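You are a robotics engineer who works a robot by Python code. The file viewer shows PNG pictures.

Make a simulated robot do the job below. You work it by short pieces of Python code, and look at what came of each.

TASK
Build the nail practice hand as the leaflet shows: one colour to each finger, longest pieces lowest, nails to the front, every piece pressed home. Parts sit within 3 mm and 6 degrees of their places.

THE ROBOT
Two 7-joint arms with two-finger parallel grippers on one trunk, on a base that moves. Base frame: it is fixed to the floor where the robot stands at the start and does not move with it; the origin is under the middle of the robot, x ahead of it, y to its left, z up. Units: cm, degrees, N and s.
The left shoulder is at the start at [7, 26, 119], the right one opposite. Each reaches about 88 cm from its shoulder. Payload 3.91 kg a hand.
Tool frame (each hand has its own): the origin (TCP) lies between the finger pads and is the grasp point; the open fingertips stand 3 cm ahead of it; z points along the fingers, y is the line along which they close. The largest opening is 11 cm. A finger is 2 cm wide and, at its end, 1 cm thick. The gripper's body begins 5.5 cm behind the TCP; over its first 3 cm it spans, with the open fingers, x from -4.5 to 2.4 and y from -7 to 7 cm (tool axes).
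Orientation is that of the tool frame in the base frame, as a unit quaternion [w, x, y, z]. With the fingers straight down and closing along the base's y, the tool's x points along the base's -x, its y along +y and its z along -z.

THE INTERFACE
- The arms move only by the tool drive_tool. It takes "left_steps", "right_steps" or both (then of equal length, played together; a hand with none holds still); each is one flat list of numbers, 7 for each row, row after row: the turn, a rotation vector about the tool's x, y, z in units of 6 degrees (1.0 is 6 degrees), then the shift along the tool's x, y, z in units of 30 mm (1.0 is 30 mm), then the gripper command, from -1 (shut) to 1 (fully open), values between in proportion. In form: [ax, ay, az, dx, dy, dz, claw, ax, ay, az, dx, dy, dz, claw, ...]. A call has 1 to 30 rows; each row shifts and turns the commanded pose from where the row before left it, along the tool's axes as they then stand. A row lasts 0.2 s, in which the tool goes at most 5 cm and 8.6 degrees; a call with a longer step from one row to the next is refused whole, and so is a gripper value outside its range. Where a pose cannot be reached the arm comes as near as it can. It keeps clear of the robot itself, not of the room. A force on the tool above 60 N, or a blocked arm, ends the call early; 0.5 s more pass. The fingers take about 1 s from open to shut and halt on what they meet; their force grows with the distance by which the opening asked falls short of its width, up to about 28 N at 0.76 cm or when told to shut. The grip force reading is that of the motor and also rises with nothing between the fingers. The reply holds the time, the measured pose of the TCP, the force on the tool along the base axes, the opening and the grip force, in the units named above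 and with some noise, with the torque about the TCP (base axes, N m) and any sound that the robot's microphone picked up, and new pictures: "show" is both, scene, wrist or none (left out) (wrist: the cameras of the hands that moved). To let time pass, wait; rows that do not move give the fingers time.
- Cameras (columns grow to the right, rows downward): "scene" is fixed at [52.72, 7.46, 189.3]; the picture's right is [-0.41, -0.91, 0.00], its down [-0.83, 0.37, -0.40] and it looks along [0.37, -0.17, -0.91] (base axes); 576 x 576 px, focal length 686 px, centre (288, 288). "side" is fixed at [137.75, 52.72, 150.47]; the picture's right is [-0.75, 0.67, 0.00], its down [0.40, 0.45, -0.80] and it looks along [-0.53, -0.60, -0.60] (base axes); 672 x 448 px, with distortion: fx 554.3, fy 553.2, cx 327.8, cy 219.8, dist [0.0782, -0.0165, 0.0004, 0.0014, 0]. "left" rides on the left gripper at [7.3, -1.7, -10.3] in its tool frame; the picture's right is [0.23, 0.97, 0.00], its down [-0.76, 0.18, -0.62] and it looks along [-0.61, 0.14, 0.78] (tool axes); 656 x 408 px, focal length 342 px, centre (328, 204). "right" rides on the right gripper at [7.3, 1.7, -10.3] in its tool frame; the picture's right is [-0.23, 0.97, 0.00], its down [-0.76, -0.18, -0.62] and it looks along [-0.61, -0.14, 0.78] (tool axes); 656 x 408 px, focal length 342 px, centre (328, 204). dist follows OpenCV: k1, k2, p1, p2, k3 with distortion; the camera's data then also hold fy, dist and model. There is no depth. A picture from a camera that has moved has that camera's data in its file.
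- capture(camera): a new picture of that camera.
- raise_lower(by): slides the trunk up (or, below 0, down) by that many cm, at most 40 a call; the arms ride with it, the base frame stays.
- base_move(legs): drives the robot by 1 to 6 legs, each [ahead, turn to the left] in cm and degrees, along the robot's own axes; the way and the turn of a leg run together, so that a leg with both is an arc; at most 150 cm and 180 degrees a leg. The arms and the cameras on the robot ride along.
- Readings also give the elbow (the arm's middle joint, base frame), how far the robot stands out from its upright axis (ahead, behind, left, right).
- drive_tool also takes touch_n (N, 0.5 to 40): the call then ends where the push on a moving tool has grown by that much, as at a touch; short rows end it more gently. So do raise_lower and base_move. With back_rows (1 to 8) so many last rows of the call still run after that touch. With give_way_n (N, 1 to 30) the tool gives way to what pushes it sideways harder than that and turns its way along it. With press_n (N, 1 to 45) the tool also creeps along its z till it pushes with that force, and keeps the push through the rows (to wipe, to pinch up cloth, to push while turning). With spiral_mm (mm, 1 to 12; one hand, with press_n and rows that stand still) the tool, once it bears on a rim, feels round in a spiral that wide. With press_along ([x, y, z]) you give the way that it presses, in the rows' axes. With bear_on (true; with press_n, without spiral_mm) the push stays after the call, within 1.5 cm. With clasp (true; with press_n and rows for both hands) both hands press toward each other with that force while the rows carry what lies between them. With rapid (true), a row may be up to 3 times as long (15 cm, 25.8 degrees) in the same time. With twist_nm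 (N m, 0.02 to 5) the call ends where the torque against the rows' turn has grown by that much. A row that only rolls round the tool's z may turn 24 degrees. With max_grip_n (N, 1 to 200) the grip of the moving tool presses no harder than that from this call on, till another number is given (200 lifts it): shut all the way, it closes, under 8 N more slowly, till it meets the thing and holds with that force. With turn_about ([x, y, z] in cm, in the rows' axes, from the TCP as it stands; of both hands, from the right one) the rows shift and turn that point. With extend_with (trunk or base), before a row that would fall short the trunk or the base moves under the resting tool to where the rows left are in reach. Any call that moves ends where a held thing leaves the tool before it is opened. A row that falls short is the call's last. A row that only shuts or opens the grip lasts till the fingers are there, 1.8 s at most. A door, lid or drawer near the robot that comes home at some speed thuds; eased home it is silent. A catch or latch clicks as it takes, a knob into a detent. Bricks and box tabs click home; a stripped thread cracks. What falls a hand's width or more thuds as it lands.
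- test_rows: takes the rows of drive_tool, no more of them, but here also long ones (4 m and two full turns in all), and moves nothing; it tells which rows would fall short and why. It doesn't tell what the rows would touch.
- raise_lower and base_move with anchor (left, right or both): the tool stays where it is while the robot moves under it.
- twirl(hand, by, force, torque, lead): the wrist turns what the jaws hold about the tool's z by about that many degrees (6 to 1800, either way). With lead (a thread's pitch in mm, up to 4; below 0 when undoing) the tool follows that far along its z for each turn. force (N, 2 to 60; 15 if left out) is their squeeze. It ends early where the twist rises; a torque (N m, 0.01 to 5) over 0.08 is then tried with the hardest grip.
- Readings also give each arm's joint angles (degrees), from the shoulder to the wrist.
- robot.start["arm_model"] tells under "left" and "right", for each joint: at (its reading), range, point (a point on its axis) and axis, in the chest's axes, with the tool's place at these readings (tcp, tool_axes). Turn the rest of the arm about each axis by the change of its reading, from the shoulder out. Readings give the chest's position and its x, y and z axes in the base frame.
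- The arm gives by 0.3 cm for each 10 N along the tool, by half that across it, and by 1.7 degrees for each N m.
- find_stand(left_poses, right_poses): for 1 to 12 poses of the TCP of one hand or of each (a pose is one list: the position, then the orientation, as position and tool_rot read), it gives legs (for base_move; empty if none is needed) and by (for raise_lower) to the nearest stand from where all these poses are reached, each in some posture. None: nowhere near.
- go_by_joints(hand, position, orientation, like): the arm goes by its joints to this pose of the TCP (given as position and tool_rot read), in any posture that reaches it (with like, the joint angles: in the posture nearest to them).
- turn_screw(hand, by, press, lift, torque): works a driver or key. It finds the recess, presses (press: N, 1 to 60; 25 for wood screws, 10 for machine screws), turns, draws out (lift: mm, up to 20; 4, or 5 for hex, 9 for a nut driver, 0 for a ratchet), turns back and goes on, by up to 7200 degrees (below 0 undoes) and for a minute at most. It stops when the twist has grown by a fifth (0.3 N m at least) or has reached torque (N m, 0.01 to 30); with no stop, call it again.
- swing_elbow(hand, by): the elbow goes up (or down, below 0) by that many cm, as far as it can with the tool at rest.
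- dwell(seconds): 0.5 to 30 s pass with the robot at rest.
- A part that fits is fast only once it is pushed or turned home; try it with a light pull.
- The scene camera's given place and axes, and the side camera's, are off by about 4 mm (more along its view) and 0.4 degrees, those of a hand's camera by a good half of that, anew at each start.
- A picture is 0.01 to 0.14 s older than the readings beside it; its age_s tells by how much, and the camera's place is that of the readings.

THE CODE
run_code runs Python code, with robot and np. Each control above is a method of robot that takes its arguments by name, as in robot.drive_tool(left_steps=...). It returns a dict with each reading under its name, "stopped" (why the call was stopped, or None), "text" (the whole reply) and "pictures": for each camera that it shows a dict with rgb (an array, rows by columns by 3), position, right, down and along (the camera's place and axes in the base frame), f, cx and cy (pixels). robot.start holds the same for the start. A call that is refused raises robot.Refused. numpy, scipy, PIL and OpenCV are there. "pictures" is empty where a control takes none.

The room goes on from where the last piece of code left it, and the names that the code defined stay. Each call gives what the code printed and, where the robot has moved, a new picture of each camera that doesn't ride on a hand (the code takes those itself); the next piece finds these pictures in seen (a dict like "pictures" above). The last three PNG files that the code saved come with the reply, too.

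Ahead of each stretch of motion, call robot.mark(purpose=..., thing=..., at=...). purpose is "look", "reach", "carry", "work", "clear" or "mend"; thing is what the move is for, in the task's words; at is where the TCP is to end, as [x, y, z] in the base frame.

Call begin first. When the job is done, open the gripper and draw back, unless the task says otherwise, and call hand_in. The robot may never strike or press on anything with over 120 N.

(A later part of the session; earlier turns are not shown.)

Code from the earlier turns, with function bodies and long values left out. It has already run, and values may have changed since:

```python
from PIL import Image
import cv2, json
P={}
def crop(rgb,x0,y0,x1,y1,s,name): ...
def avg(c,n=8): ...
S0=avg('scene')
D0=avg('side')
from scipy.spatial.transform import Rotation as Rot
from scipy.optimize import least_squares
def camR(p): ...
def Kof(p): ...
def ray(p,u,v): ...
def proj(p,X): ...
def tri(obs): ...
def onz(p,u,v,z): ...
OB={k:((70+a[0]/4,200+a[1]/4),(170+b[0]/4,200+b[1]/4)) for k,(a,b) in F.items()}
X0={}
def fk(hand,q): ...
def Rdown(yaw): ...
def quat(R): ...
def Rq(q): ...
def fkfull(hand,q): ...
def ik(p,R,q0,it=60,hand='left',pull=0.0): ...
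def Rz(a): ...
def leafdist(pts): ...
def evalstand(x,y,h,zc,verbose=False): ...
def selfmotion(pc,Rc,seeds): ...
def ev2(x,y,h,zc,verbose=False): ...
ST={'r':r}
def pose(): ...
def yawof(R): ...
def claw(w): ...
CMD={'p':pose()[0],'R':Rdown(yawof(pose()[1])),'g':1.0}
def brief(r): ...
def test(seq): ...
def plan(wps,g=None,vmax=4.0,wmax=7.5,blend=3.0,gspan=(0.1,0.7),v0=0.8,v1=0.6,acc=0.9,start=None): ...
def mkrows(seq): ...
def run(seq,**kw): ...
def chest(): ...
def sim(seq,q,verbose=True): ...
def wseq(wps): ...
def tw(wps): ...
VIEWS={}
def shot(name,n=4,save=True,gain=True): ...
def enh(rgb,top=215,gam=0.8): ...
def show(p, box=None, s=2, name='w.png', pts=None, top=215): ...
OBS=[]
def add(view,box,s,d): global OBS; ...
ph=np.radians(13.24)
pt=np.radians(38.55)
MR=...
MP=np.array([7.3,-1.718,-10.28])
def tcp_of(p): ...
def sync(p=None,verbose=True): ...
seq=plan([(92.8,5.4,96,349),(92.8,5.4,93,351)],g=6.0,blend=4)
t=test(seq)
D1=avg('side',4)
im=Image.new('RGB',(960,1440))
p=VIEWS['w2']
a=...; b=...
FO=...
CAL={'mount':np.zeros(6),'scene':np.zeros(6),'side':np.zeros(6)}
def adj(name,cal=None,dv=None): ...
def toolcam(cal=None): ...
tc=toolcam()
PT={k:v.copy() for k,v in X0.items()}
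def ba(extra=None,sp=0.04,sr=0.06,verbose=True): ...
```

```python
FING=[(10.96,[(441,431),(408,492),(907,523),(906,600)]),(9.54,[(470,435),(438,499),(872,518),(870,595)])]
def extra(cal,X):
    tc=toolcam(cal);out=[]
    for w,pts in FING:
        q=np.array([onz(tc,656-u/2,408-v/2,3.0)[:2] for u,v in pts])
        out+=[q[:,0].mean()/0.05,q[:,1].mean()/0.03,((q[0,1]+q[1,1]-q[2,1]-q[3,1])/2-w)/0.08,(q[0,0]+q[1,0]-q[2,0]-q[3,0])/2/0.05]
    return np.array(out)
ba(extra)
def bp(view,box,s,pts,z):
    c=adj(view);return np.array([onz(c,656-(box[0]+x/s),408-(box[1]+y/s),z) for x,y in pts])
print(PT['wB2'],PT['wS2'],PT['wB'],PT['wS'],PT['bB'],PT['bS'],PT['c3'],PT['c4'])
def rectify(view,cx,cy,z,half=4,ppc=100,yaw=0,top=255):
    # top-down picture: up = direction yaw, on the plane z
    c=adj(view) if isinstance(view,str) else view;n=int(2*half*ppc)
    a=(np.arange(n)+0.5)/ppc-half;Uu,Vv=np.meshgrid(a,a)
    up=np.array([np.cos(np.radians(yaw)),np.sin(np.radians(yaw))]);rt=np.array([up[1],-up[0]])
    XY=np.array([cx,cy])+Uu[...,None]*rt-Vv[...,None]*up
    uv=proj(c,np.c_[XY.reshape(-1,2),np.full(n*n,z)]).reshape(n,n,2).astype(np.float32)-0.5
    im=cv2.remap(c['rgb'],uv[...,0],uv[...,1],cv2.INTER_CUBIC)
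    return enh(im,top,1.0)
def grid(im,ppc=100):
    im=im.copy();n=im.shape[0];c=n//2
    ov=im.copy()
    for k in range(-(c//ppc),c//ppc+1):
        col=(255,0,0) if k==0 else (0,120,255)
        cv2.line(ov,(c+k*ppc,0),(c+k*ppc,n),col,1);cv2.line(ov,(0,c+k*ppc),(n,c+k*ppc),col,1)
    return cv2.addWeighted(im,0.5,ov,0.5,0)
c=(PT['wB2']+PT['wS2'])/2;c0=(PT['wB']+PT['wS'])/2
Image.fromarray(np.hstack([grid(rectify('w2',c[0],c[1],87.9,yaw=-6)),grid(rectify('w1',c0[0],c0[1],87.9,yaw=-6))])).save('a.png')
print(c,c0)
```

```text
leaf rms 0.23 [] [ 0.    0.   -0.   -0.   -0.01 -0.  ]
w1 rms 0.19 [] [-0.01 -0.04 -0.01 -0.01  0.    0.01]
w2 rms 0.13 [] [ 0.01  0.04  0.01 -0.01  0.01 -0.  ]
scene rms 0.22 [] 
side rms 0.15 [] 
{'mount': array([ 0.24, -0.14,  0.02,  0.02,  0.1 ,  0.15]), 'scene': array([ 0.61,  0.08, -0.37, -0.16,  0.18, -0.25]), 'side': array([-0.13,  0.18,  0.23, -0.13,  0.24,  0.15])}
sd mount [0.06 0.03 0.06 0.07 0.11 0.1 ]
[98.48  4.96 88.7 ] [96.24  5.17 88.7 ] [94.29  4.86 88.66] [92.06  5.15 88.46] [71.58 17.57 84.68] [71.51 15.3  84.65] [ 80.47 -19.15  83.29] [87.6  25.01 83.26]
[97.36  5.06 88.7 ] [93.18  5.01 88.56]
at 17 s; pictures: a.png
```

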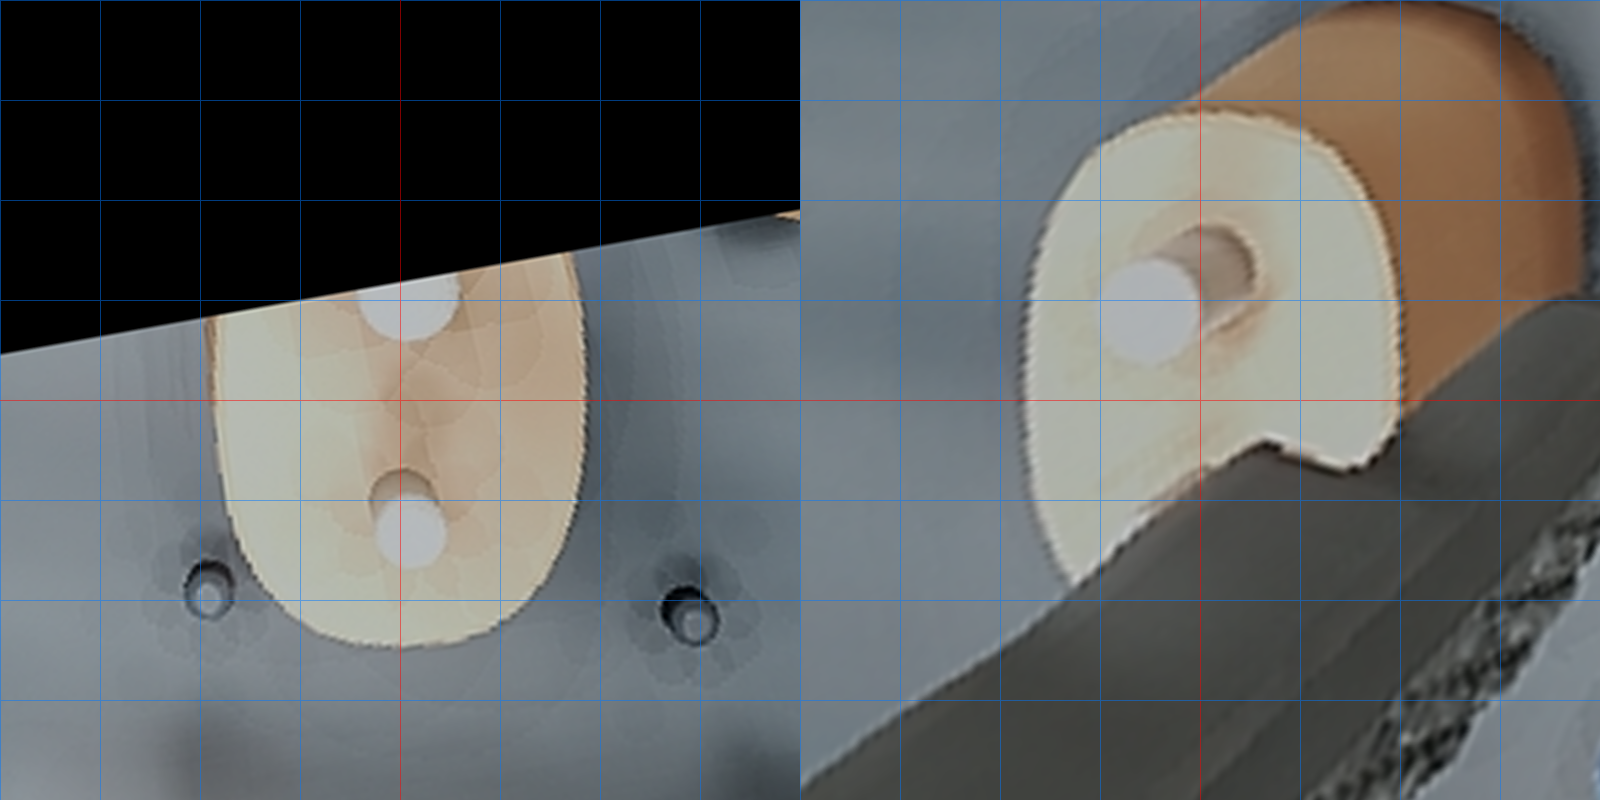

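```python
robot.mark(purpose='reach',thing='wrist piece',at=[97.36,5.06,88])
seq=plan([(97.36,5.06,92.8,353.5),(97.36,5.06,91.6,353.5)],g=5.1,blend=1.2,vmax=2.0)
r=run(seq); print(r['left_joint angles'],r['chest position'],r['left_elbow'])
p=shot('w3'); sync(p)
Image.fromarray(grid(rectify('w3',97.36,5.06,87.7,yaw=-6.5,half=5))).save('a.png')
```

```text
t 18.2 p [97.31, 5.11, 91.45] yaw -6.19 tilt [-0.45  0.14] F [-0.1, 0.0, -0.5] T [0.02, 0.02, -0.03] w 5.1 gf 0.0 stop None
    ["left joints allow a turn about the tool's z of: [110.0, -220.0]"]
[98.5, 88.2, -133.0, 71.6, -57.5, 10.8, -55.0] [20.18, -15.21, 131.58] [78.21, 12.71, 129.94]
  cam-tcp [97.43  5.21 91.56] yaw 353.64 tilt [-0.52  0.18]
at 18 s; pictures: scene, side, w.png, a.png
```

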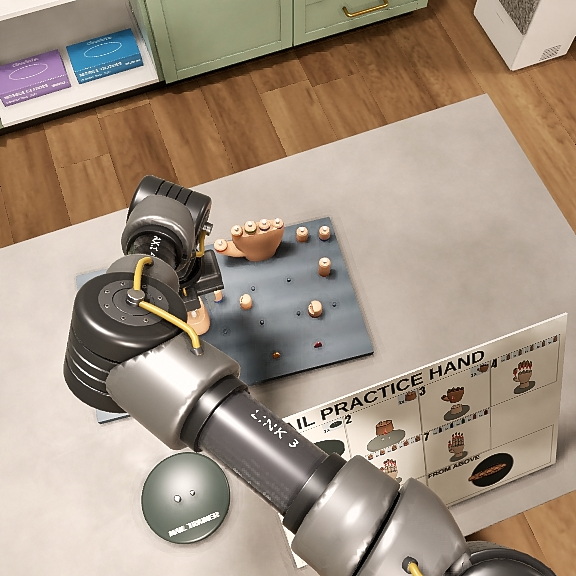

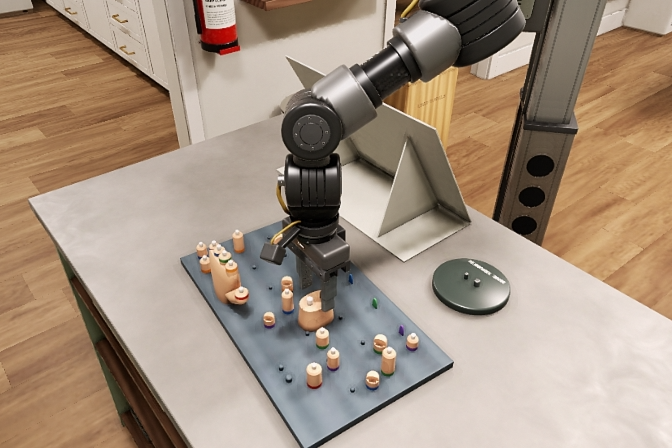

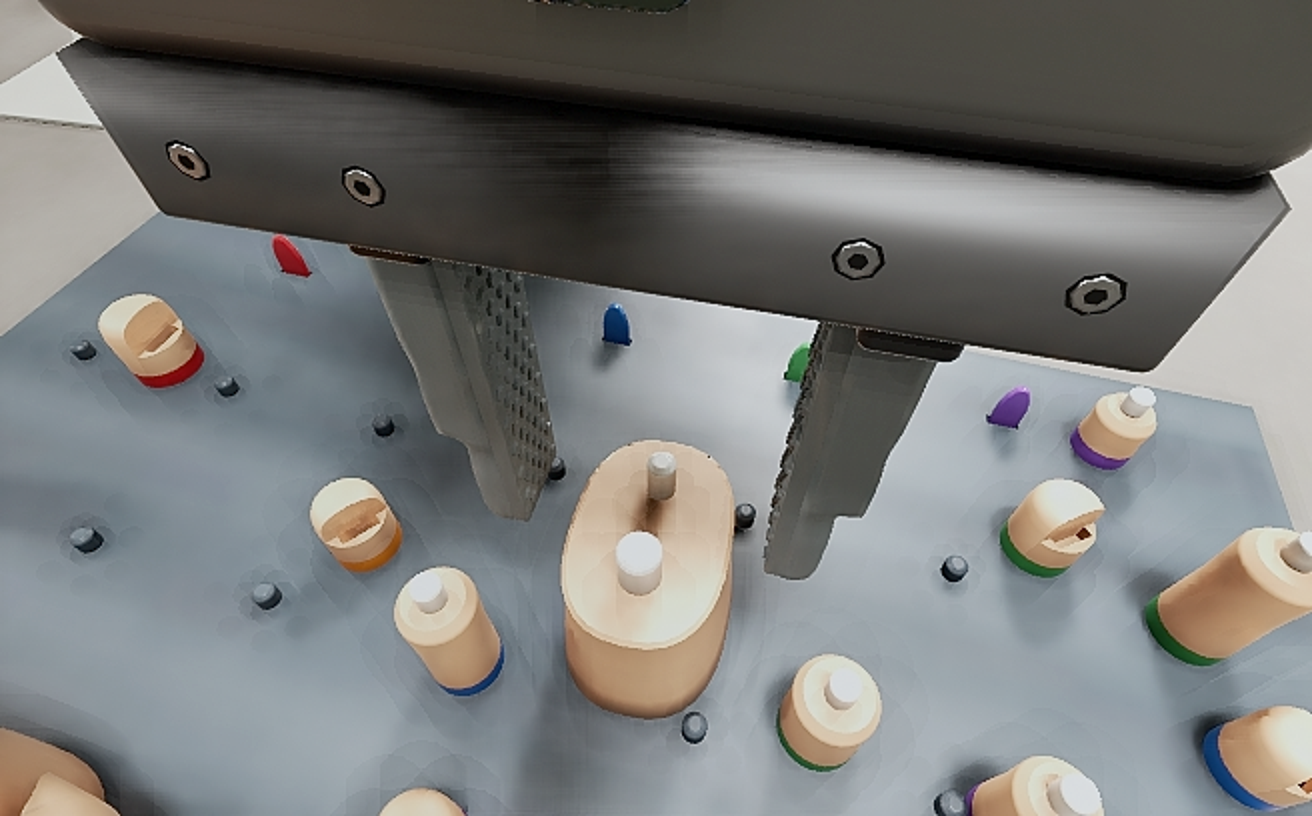

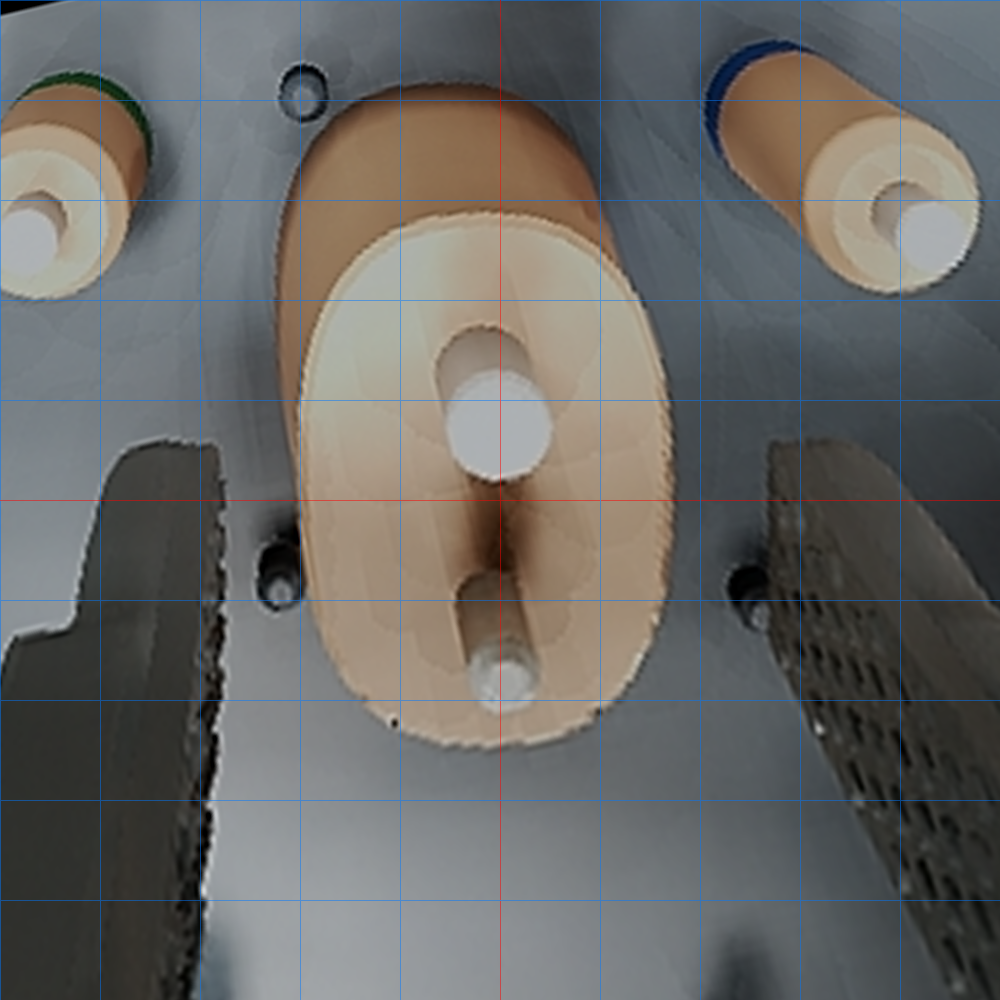

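```python
def tilted(yaw,tx,ty):
    # tool z = (tx,ty,-1) in degrees
    return Rot.from_rotvec(np.radians([ty,-tx,0])).as_matrix()@Rdown(yaw)
print(np.degrees(tilted(0,-0.16,0.14)[:2,2]))
CMD['R']=tilted(CMD['yaw'],-0.16,0.14)
def hold(g,n=1): return [(CMD['p'].copy(),CMD['R'].copy(),claw(g),CMD['yaw'])]*n
def syncp(p=None,verbose=True):
    if p is None: p=robot.capture(camera='left')['pictures']['left']
    t,R=tcp_of(p); CMD['p']=t
    if verbose: print('  cam-tcp',t,'yaw %.2f'%yawof(R),'tilt',np.degrees([R[0,2],R[1,2]]))
seq=plan([(97.52,5.17,90.5,355),(97.52,5.17,88.0,355)],blend=1,vmax=1.5)
seq=seq+[(seq[-1][0],seq[-1][1],-1.0,seq[-1][3])]
r=run(seq)
p=shot('w4');syncp(p)
```

```text
[-0.16  0.14]
t 20.4 p [97.36, 5.03, 87.94] yaw -5.16 tilt [-0.01 -0.23] F [-0.1, -0.5, 0.9] T [0.02, 0.0, 0.02] w 4.02 gf 27.7 stop None
    ["left joints allow a turn about the tool's z of: [120.0, -220.0]"]
  cam-tcp [97.42  5.14 88.04] yaw -5.16 tilt [-0.01 -0.15]
at 20 s; pictures: scene, side, w.png
```

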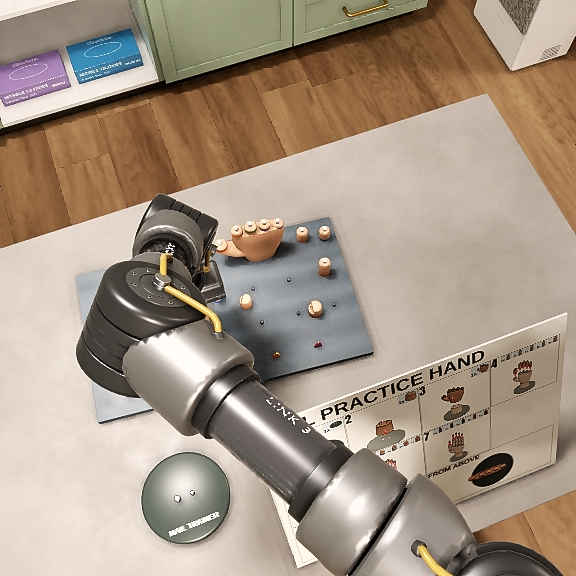

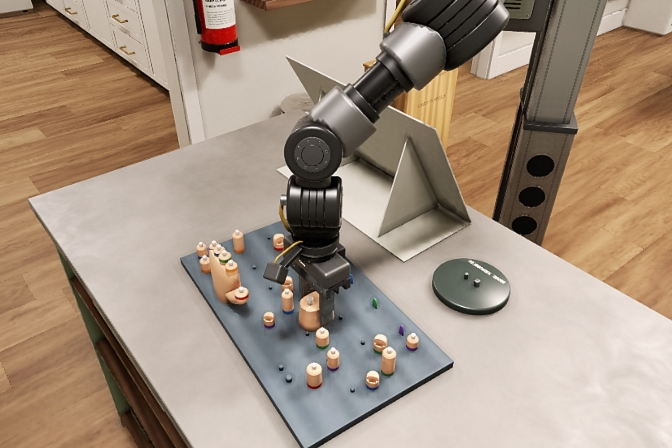

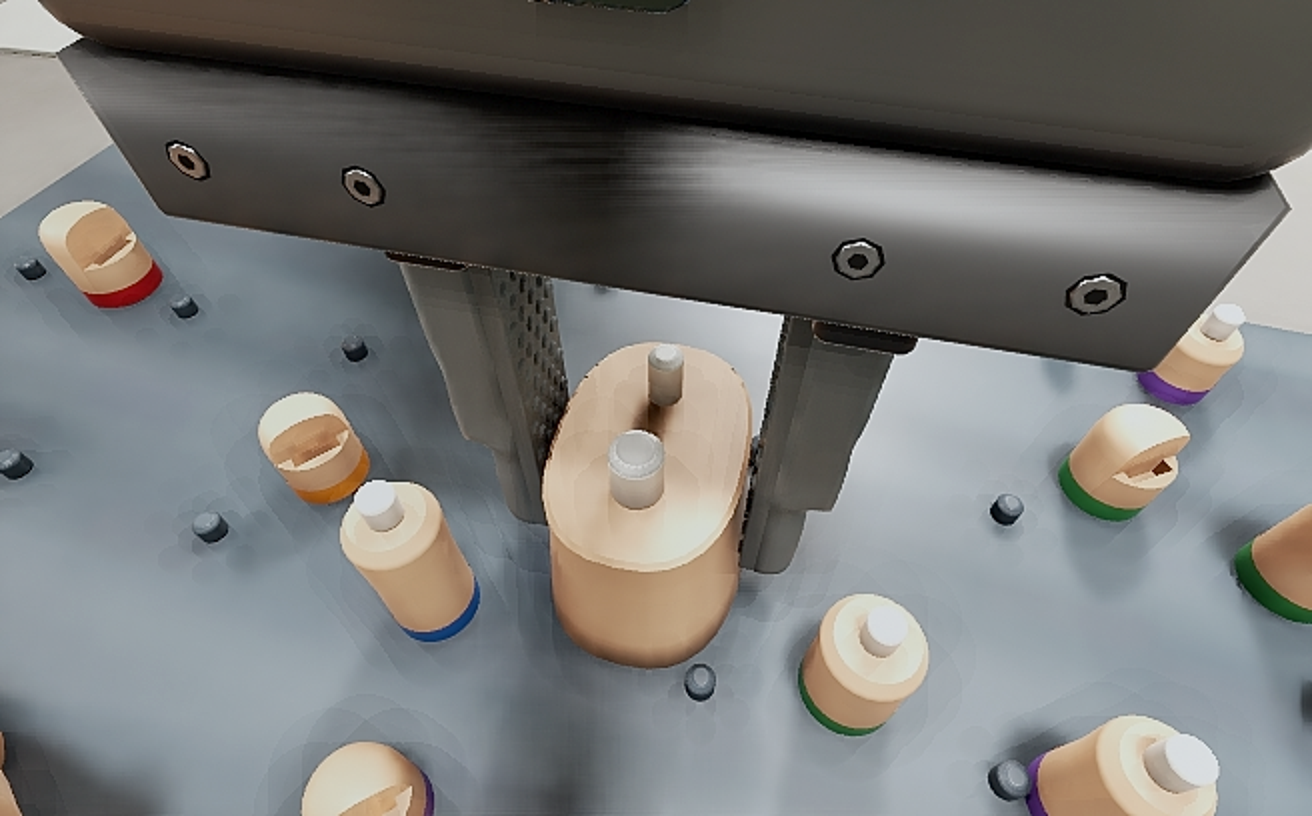

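```python
def go(wps,**kw):
    dk={k:kw.pop(k) for k in list(kw) if k in('touch_n','max_grip_n')}
    seq=plan(wps,**kw)
    t=robot.test_rows(left_steps=mkrows(seq))
    if 'every row' not in t['text']:
        print('NOT RUN',len(seq),t['text']); return None
    r=run(seq,**dk); print('  q',r['left_joint angles'],'chest',r['chest position'][2],'elbow',r['left_elbow']); return r
robot.mark(purpose='carry',thing='wrist piece onto the base',at=[71.55,16.43,88.4])
x,y,z=CMD['p']
r=go([(x,y,95,355),(84,13,95,420),(76.5,16.43,92,448.2)],blend=[2.5,6],wmax=8)
p=shot('w5');syncp(p)
```

```text
t 24.2 p [76.45, 16.2, 91.86] yaw 88.06 tilt [0.08 0.08] F [-0.6, -0.5, -0.8] T [0.05, -0.02, 0.0] w 4.02 gf 27.9 stop None
    ["left joints allow a turn about the tool's z of: [210.0, -140.0]"]
  q [93.6, 127.1, -119.2, 111.0, -65.9, -11.4, 35.0] chest 131.32 elbow [59.51, 29.22, 128.15]
  cam-tcp [76.37 16.19 91.95] yaw 88.04 tilt [0.15 0.02]
at 24 s; pictures: scene, side, w.png
```

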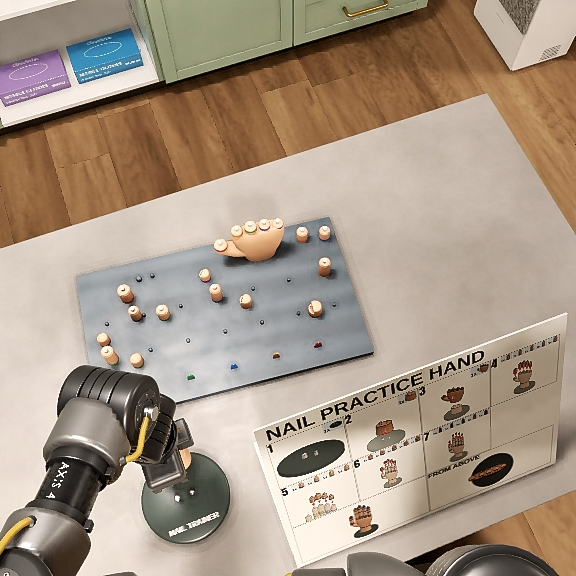

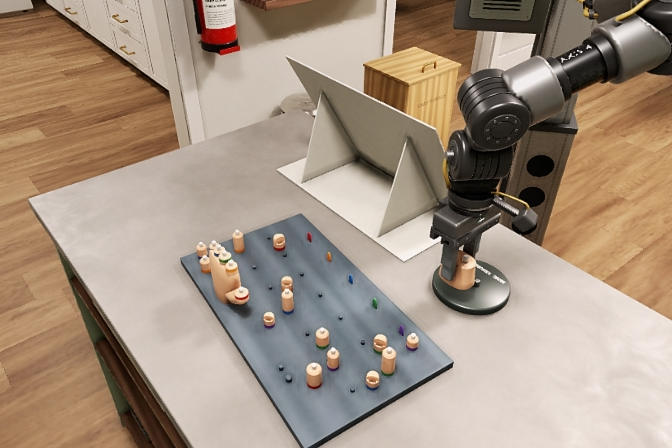

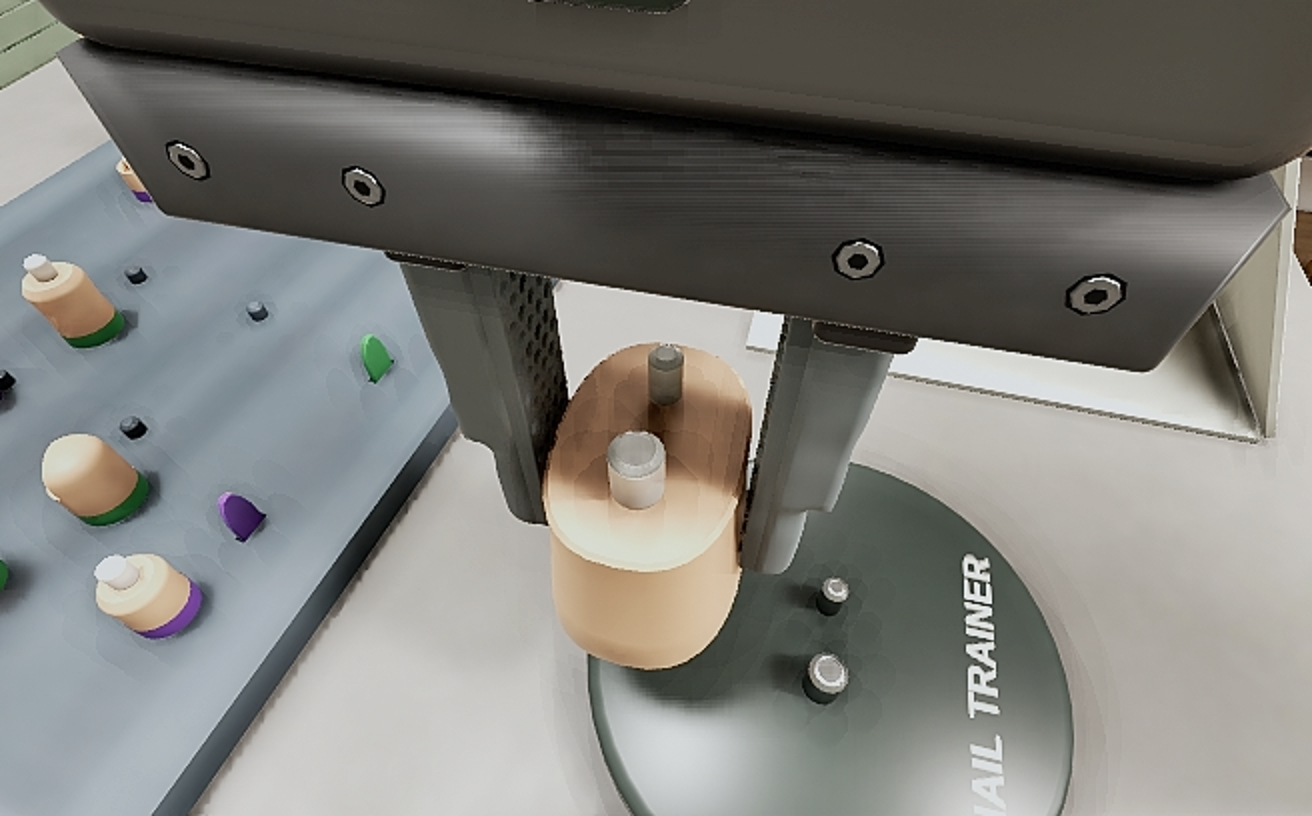

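```python
def tiles(items,half=20,s=8,name='a.png',cols=4,top=255):
    # items: (view,label,3D point); tile centred on the prediction; returns boxes
    T=[];B=[]
    for v,k,X in items:
        u,w=proj(adj(v),X)[0];p=VIEWS[v];H,W=p['rgb'].shape[:2]
        hand=v not in('scene','side') and not v.startswith(('sc_','sd_'))
        im=p['rgb']
        if hand: im=np.rot90(im,2);u,w=W-u,H-w
        x0,y0=int(round(u))-half,int(round(w))-half
        t=np.array(Image.fromarray(enh(im,top,0.9)).crop((x0,y0,x0+2*half,y0+2*half)).resize((2*half*s,2*half*s),Image.BICUBIC))
        cv2.drawMarker(t,(int(round((u-x0)*s-0.5)),int(round((w-y0)*s-0.5))),(255,0,0),cv2.MARKER_CROSS,9,1)
        cv2.putText(t,v+':'+k,(3,14),cv2.FONT_HERSHEY_SIMPLEX,0.5,(0,255,255),1)
        T.append(t);B.append((v,k,x0,y0,hand))
    n=2*half*s;rows=-(-len(T)//cols);M=np.zeros((rows*n,cols*n,3),np.uint8)
    for i,t in enumerate(T): M[i//cols*n:i//cols*n+n,i%cols*n:i%cols*n+n]=t
    Image.fromarray(M).save(name);ST['tiles']=(B,n,s,cols)
def picks(pts):
    # pts: picture coordinates in the montage
    global OBS
    B,n,s,cols=ST['tiles']
    for x,y in pts:
        i=int(y//n)*cols+int(x//n);v,k,x0,y0,hand=B[i]
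        u,w=x0+(x%n)/s,y0+(y%n)/s
        if hand: u,w=656-u,408-w
        OBS=[o for o in OBS if not(o[0]==v and o[1]==k)];OBS.append((v,k,u,w))
tiles([('w5',k,PT[k]) for k in ['bB','bS','purM','grnM','e5','e6','e4']]+[('w3',k,PT[k]) for k in ['wB2','wS2','purM','grnM','bluL','e5','e4','e8','e7']]+[('w4',k,PT[k]) for k in ['wB2','wS2','purM','grnM']],cols=5,half=18)
```

```text
at 24 s; pictures: a.png
```

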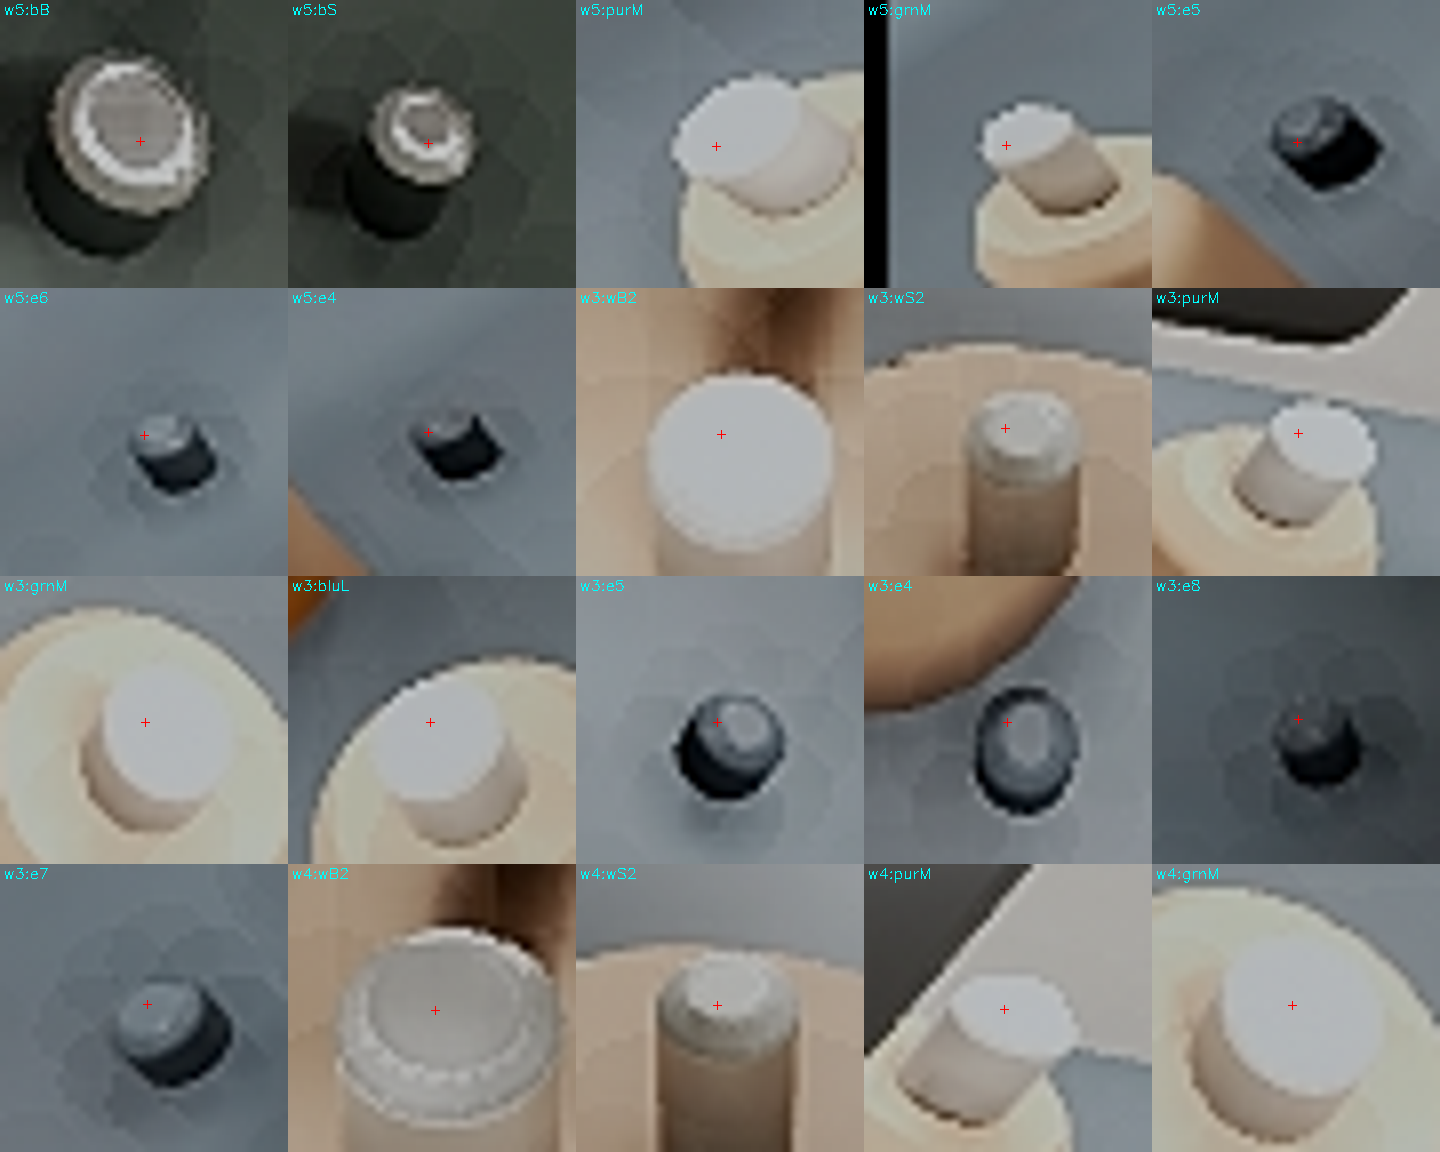

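```python
picks([(130,130),(423,133),(737,127),(1027,134),(1306,126),(162,436),(442,429),(741,456),(1025,430),(1323,439),(168,729),(437,737),(740,738),(1028,740),(1313,722),(158,1017),(1013,1015),(1302,1012)])
import copy
def tcp_of(p):
    R=camR(p).T@MR; t=np.array(p['position'])-R@MP
    if 'tcp' in p: t=0.5*(t+p['tcp']+np.array([0,0,0.05]))
    return t,R
DV={}
def ba(extra=extra,sp=0.05,sr=0.08,verbose=True,last=4):
    allo=OBS+FO
    from collections import Counter
    cnt=Counter(o[1] for o in allo);allo=[o for o in allo if cnt[o[1]]>=2]
    names=sorted({o[1] for o in allo});hv=[v for v in VIEWS if v in {o[0] for o in allo}-{'scene','side'}]
    for k in names:
        if k not in PT: PT[k]=tri([(adj(o[0]),o[2],o[3]) for o in allo if o[1]==k])[0]
    byv={v:[o for o in allo if o[0]==v] for v in hv+['scene','side']}
    idx={k:i for i,k in enumerate(names)}
    def unpack(x):
        cal={'mount':x[:6],'scene':x[6:12],'side':x[12:18]};dv=x[18:18+6*len(hv)].reshape(-1,6);X=x[18+6*len(hv):].reshape(-1,3);return cal,dv,X
    def res(x,rep=False):
        cal,dv,X=unpack(x);out=[]
        for v,os_ in byv.items():
            c=adj(v,cal,dv[hv.index(v)] if v in hv else None)
            e=proj(c,X[[idx[o[1]] for o in os_]])-np.array([o[2:] for o in os_])
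            if rep and (v not in hv or v in hv[-last:]): print(v,'rms %.2f'%np.sqrt((e**2).mean()),[(o[1],np.round(ee,1).tolist()) for o,ee in zip(os_,e) if np.linalg.norm(ee)>1.0],dv[hv.index(v)] if v in hv else '')
            out.append(e.ravel()/0.4)
        out+=[cal['mount']/[.2,.2,.2,.25,.25,.25],cal['scene']/[.4,.4,.6,.4,.4,.4],cal['side']/[.5,.5,.5,.4,.4,.4],(dv/[sp,sp,sp,sr,sr,sr]).ravel()]
        if extra: out.append(extra(cal,{k:X[i] for k,i in idx.items()}))
        return np.concatenate(out)
    x0=np.r_[CAL['mount'],CAL['scene'],CAL['side'],np.array([DV.get(v,np.zeros(6)) for v in hv]).ravel(),np.array([PT[k] for k in names]).ravel()]
    s=least_squares(res,x0,loss='soft_l1',f_scale=2.0,max_nfev=15)
    cal,dv,X=unpack(s.x);CAL.update({k:v.copy() for k,v in cal.items()})
    for k in names: PT[k]=X[idx[k]].copy()
    for v,d in zip(hv,dv): DV[v]=d.copy()
    if verbose: res(s.x,True);print(CAL)
ba(last=6)
def vpose(v):
    t,R=tcp_of(VIEWS[v]);d=DV.get(v,np.zeros(6));return t+d[:3],Rot.from_rotvec(np.radians(d[3:])).as_matrix()@R
for k in ['bB','bS','wB2','wS2','c3','c4']: print(k,PT[k])
t4,R4=vpose('w4');t5,R5=vpose('w5');print(t4,t5)
B,n,s,cols=ST['tiles'];tc=toolcam();hp=[]
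for (x,y),i in [((447,1024),16),((728,1003),17)]:
    v,k,x0,y0,_=B[i];hp.append(onz(tc,656-(x0+(x%n)/s),408-(y0+(y%n)/s),t4[2]-PT['wB2'][2]))
print('held pegs in tool',hp)
print('base pegs in tool',[R5.T@(PT[k]-t5) for k in ['bB','bS']])
Image.fromarray(np.hstack([grid(rectify(toolcam()|{'rgb':VIEWS['w5']['rgb']},0,0,z,half=4)) for z in (0.35,4.3)])).save('a.png')
```

```text
leaf rms 0.25 [] [ 0.01 -0.01 -0.01 -0.03 -0.01 -0.06]
w1 rms 0.26 [] [-0.01 -0.   -0.03  0.03 -0.01 -0.  ]
w2 rms 0.15 [] [ 0.   -0.    0.01 -0.03  0.   -0.01]
w3 rms 0.22 [] [ 0.   -0.07 -0.02 -0.04 -0.01  0.05]
w4 rms 0.07 [] [-0.01  0.01  0.01  0.   -0.   -0.02]
w5 rms 0.14 [] [-0.01  0.07  0.04  0.   -0.01  0.07]
scene rms 0.22 [] 
side rms 0.16 [] 
{'mount': array([ 0.26, -0.13,  0.  ,  0.  ,  0.13,  0.2 ]), 'scene': array([ 0.71,  0.12, -0.34, -0.13,  0.15, -0.24]), 'side': array([-0.22,  0.18,  0.31, -0.14,  0.34,  0.12])}
bB [71.67 17.57 84.64]
bS [71.58 15.29 84.62]
wB2 [98.51  4.94 88.62]
wS2 [96.31  5.17 88.82]
c3 [ 80.51 -19.19  83.28]
c4 [87.63 24.99 83.27]
[97.38  5.09 88.03] [76.41 16.27 91.97]
held pegs in tool [array([ 1.09,  0.05, -0.59]), array([-1.26,  0.05, -0.59])]
base pegs in tool [array([ 1.14, -4.8 ,  7.31]), array([-1.14, -4.81,  7.34])]
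at 24 s; pictures: a.png
```

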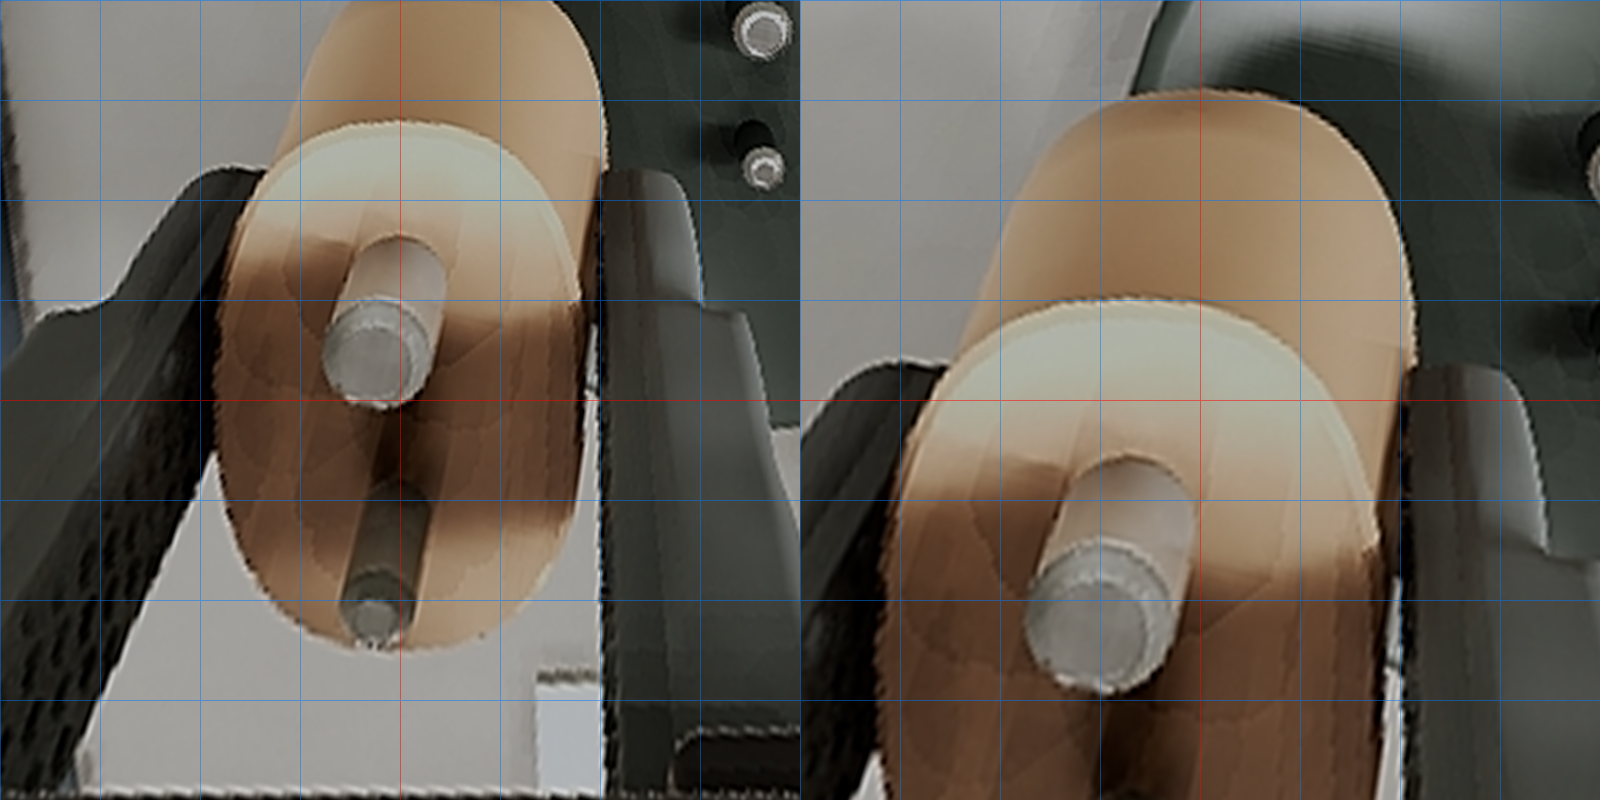

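```python
def syncp(p=None,verbose=True):
    if p is None: p=robot.capture(camera='left')['pictures']['left'];p['tcp']=pose()[0]
    t,R=tcp_of(p); CMD['p']=t
    if verbose: print('  est',t,'yaw %.2f'%yawof(R),'tilt',np.degrees([R[0,2],R[1,2]]))
CMD['p']=t5.copy()
r=go([(71.61,16.43,91.6,447.9),(71.61,16.43,90.1,447.9)],blend=1.2,vmax=2)
p=shot('w6');syncp(p)
```

```text
t 25.6 p [71.58, 16.39, 89.93] yaw 88.06 tilt [0.08 0.08] F [-0.5, 0.0, -0.8] T [-0.01, 0.0, 0.0] w 4.02 gf 27.8 stop None
    ["left joints allow a turn about the tool's z of: [210.0, -140.0]"]
  q [94.9, 132.3, -124.8, 116.5, -62.9, -16.6, 34.2] chest 131.36 elbow [56.19, 30.4, 127.57]
  est [71.7  16.38 90.05] yaw 87.96 tilt [0.07 0.06]
at 26 s; pictures: scene, side, w.png
```

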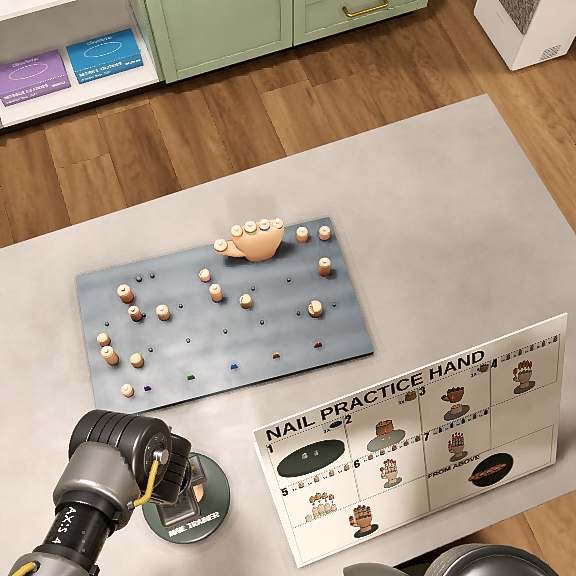

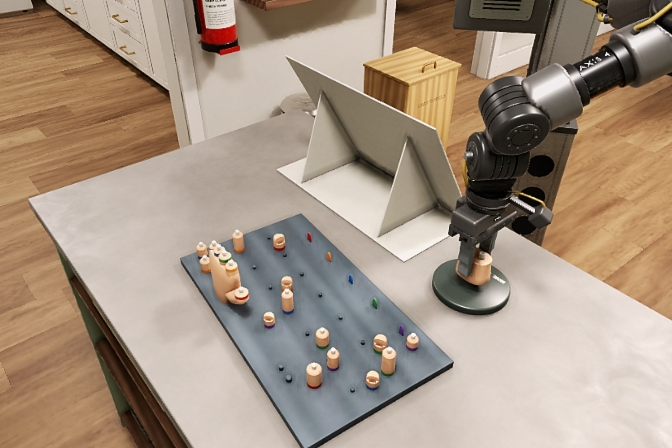

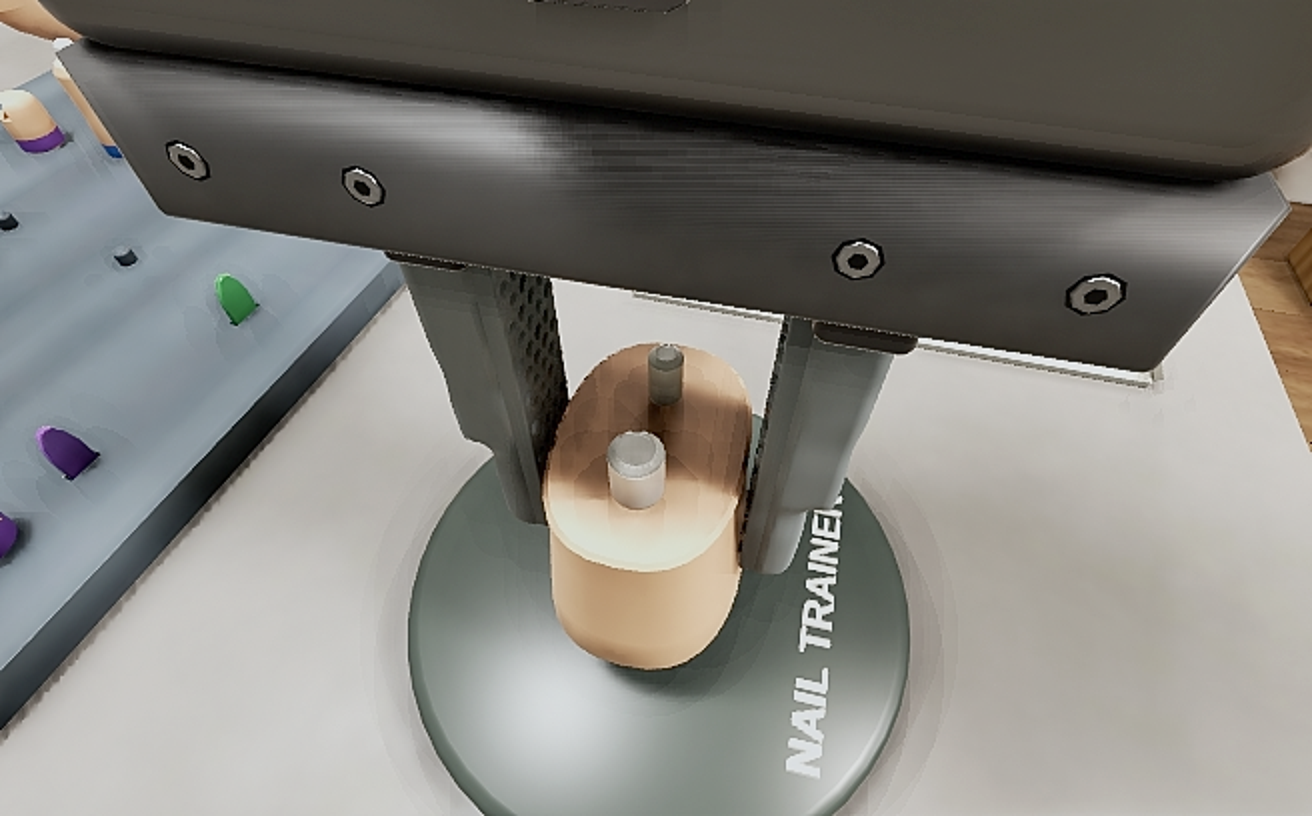

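```python
from scipy.ndimage import map_coordinates, gaussian_filter1d
def rimfit(v,c,z,r0,angs,span=0.6):
    cam=adj(v);g=VIEWS[v]['rgb'].astype(float).mean(2);P_=[]
    for a in angs:
        d=np.array([np.cos(np.radians(a)),np.sin(np.radians(a))]);rr=np.arange(r0-span,r0+span,0.01)
        X=np.c_[c+rr[:,None]*d,np.full(len(rr),z)];uv=proj(cam,X)-0.5
        if uv.min()<1 or uv[:,1].max()>406 or uv[:,0].max()>654: continue
        pr=gaussian_filter1d(map_coordinates(g,[uv[:,1],uv[:,0]],order=1),3,order=1);i=np.argmax(pr)
        if pr[i]>2: P_.append(X[i,:2])
    P_=np.array(P_)
    s=least_squares(lambda x:np.linalg.norm(P_-x[:2],axis=1)-x[2],[*c,r0],loss='cauchy',f_scale=0.04)
    return s.x,len(P_),np.median(abs(s.fun))
for z in (83.3,83.5):
  for v in ['w5','w6']: print(z,v,rimfit(v,np.array([71.62,16.43]),z,6.5,range(-60,241,5)),vpose(v)[0])
```

```text
83.3 w5 (array([71.66, 16.43,  6.49]), 25, np.float64(0.00857801394360358)) [76.41 16.27 91.97]
83.3 w6 (array([71.56, 16.51,  6.48]), 35, np.float64(0.006193571492723038)) [71.7  16.38 90.05]
83.5 w5 (array([71.69, 16.5 ,  6.42]), 26, np.float64(0.008947478964540956)) [76.41 16.27 91.97]
83.5 w6 (array([71.55, 16.59,  6.4 ]), 37, np.float64(0.004231138400165868)) [71.7  16.38 90.05]
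at 26 s; pictures: none, as the robot has not moved
```

```python
def line(pts,steps,g=None):
    seq=[];p=CMD['p'].copy();gg=CMD['g'] if g is None else claw(g)
    for q,n in zip(pts,steps):
        q=np.array(q,float)
        for k in range(n): seq.append((p+(q-p)*(k+1)/n,CMD['R'].copy(),gg,CMD['yaw']))
        p=q
    return seq
robot.mark(purpose='work',thing='press the wrist piece home on the base',at=[71.6,16.45,88.3])
r=run(line([(71.55,16.5,89.8),(71.55,16.5,88.0)],[2,9]),touch_n=6)
p=shot('w7');syncp(p)
```

```text
t 28.6 p [71.46, 16.58, 88.13] yaw 88.05 tilt [ 0.24 -0.25] F [1.1, -3.1, -0.1] T [-0.1, 0.0, 0.0] w 4.02 gf 28.0 stop stopped in row 11 (left hand): the force on the tool changed by as much as was asked; the commanded pose now lies on the row's line, as far along as the tool got
    ["left joints allow a turn about the tool's z of: [210.0, -140.0]", 'heard: snap', "stopped in row 11 (left hand): the force on the tool changed by as much as was asked; the commanded pose now lies on the row's line, as far along as the tool got"]
  est [71.54 16.49 88.16] yaw 87.98 tilt [ 0.25 -0.26]
at 29 s; pictures: scene, side, w.png
```

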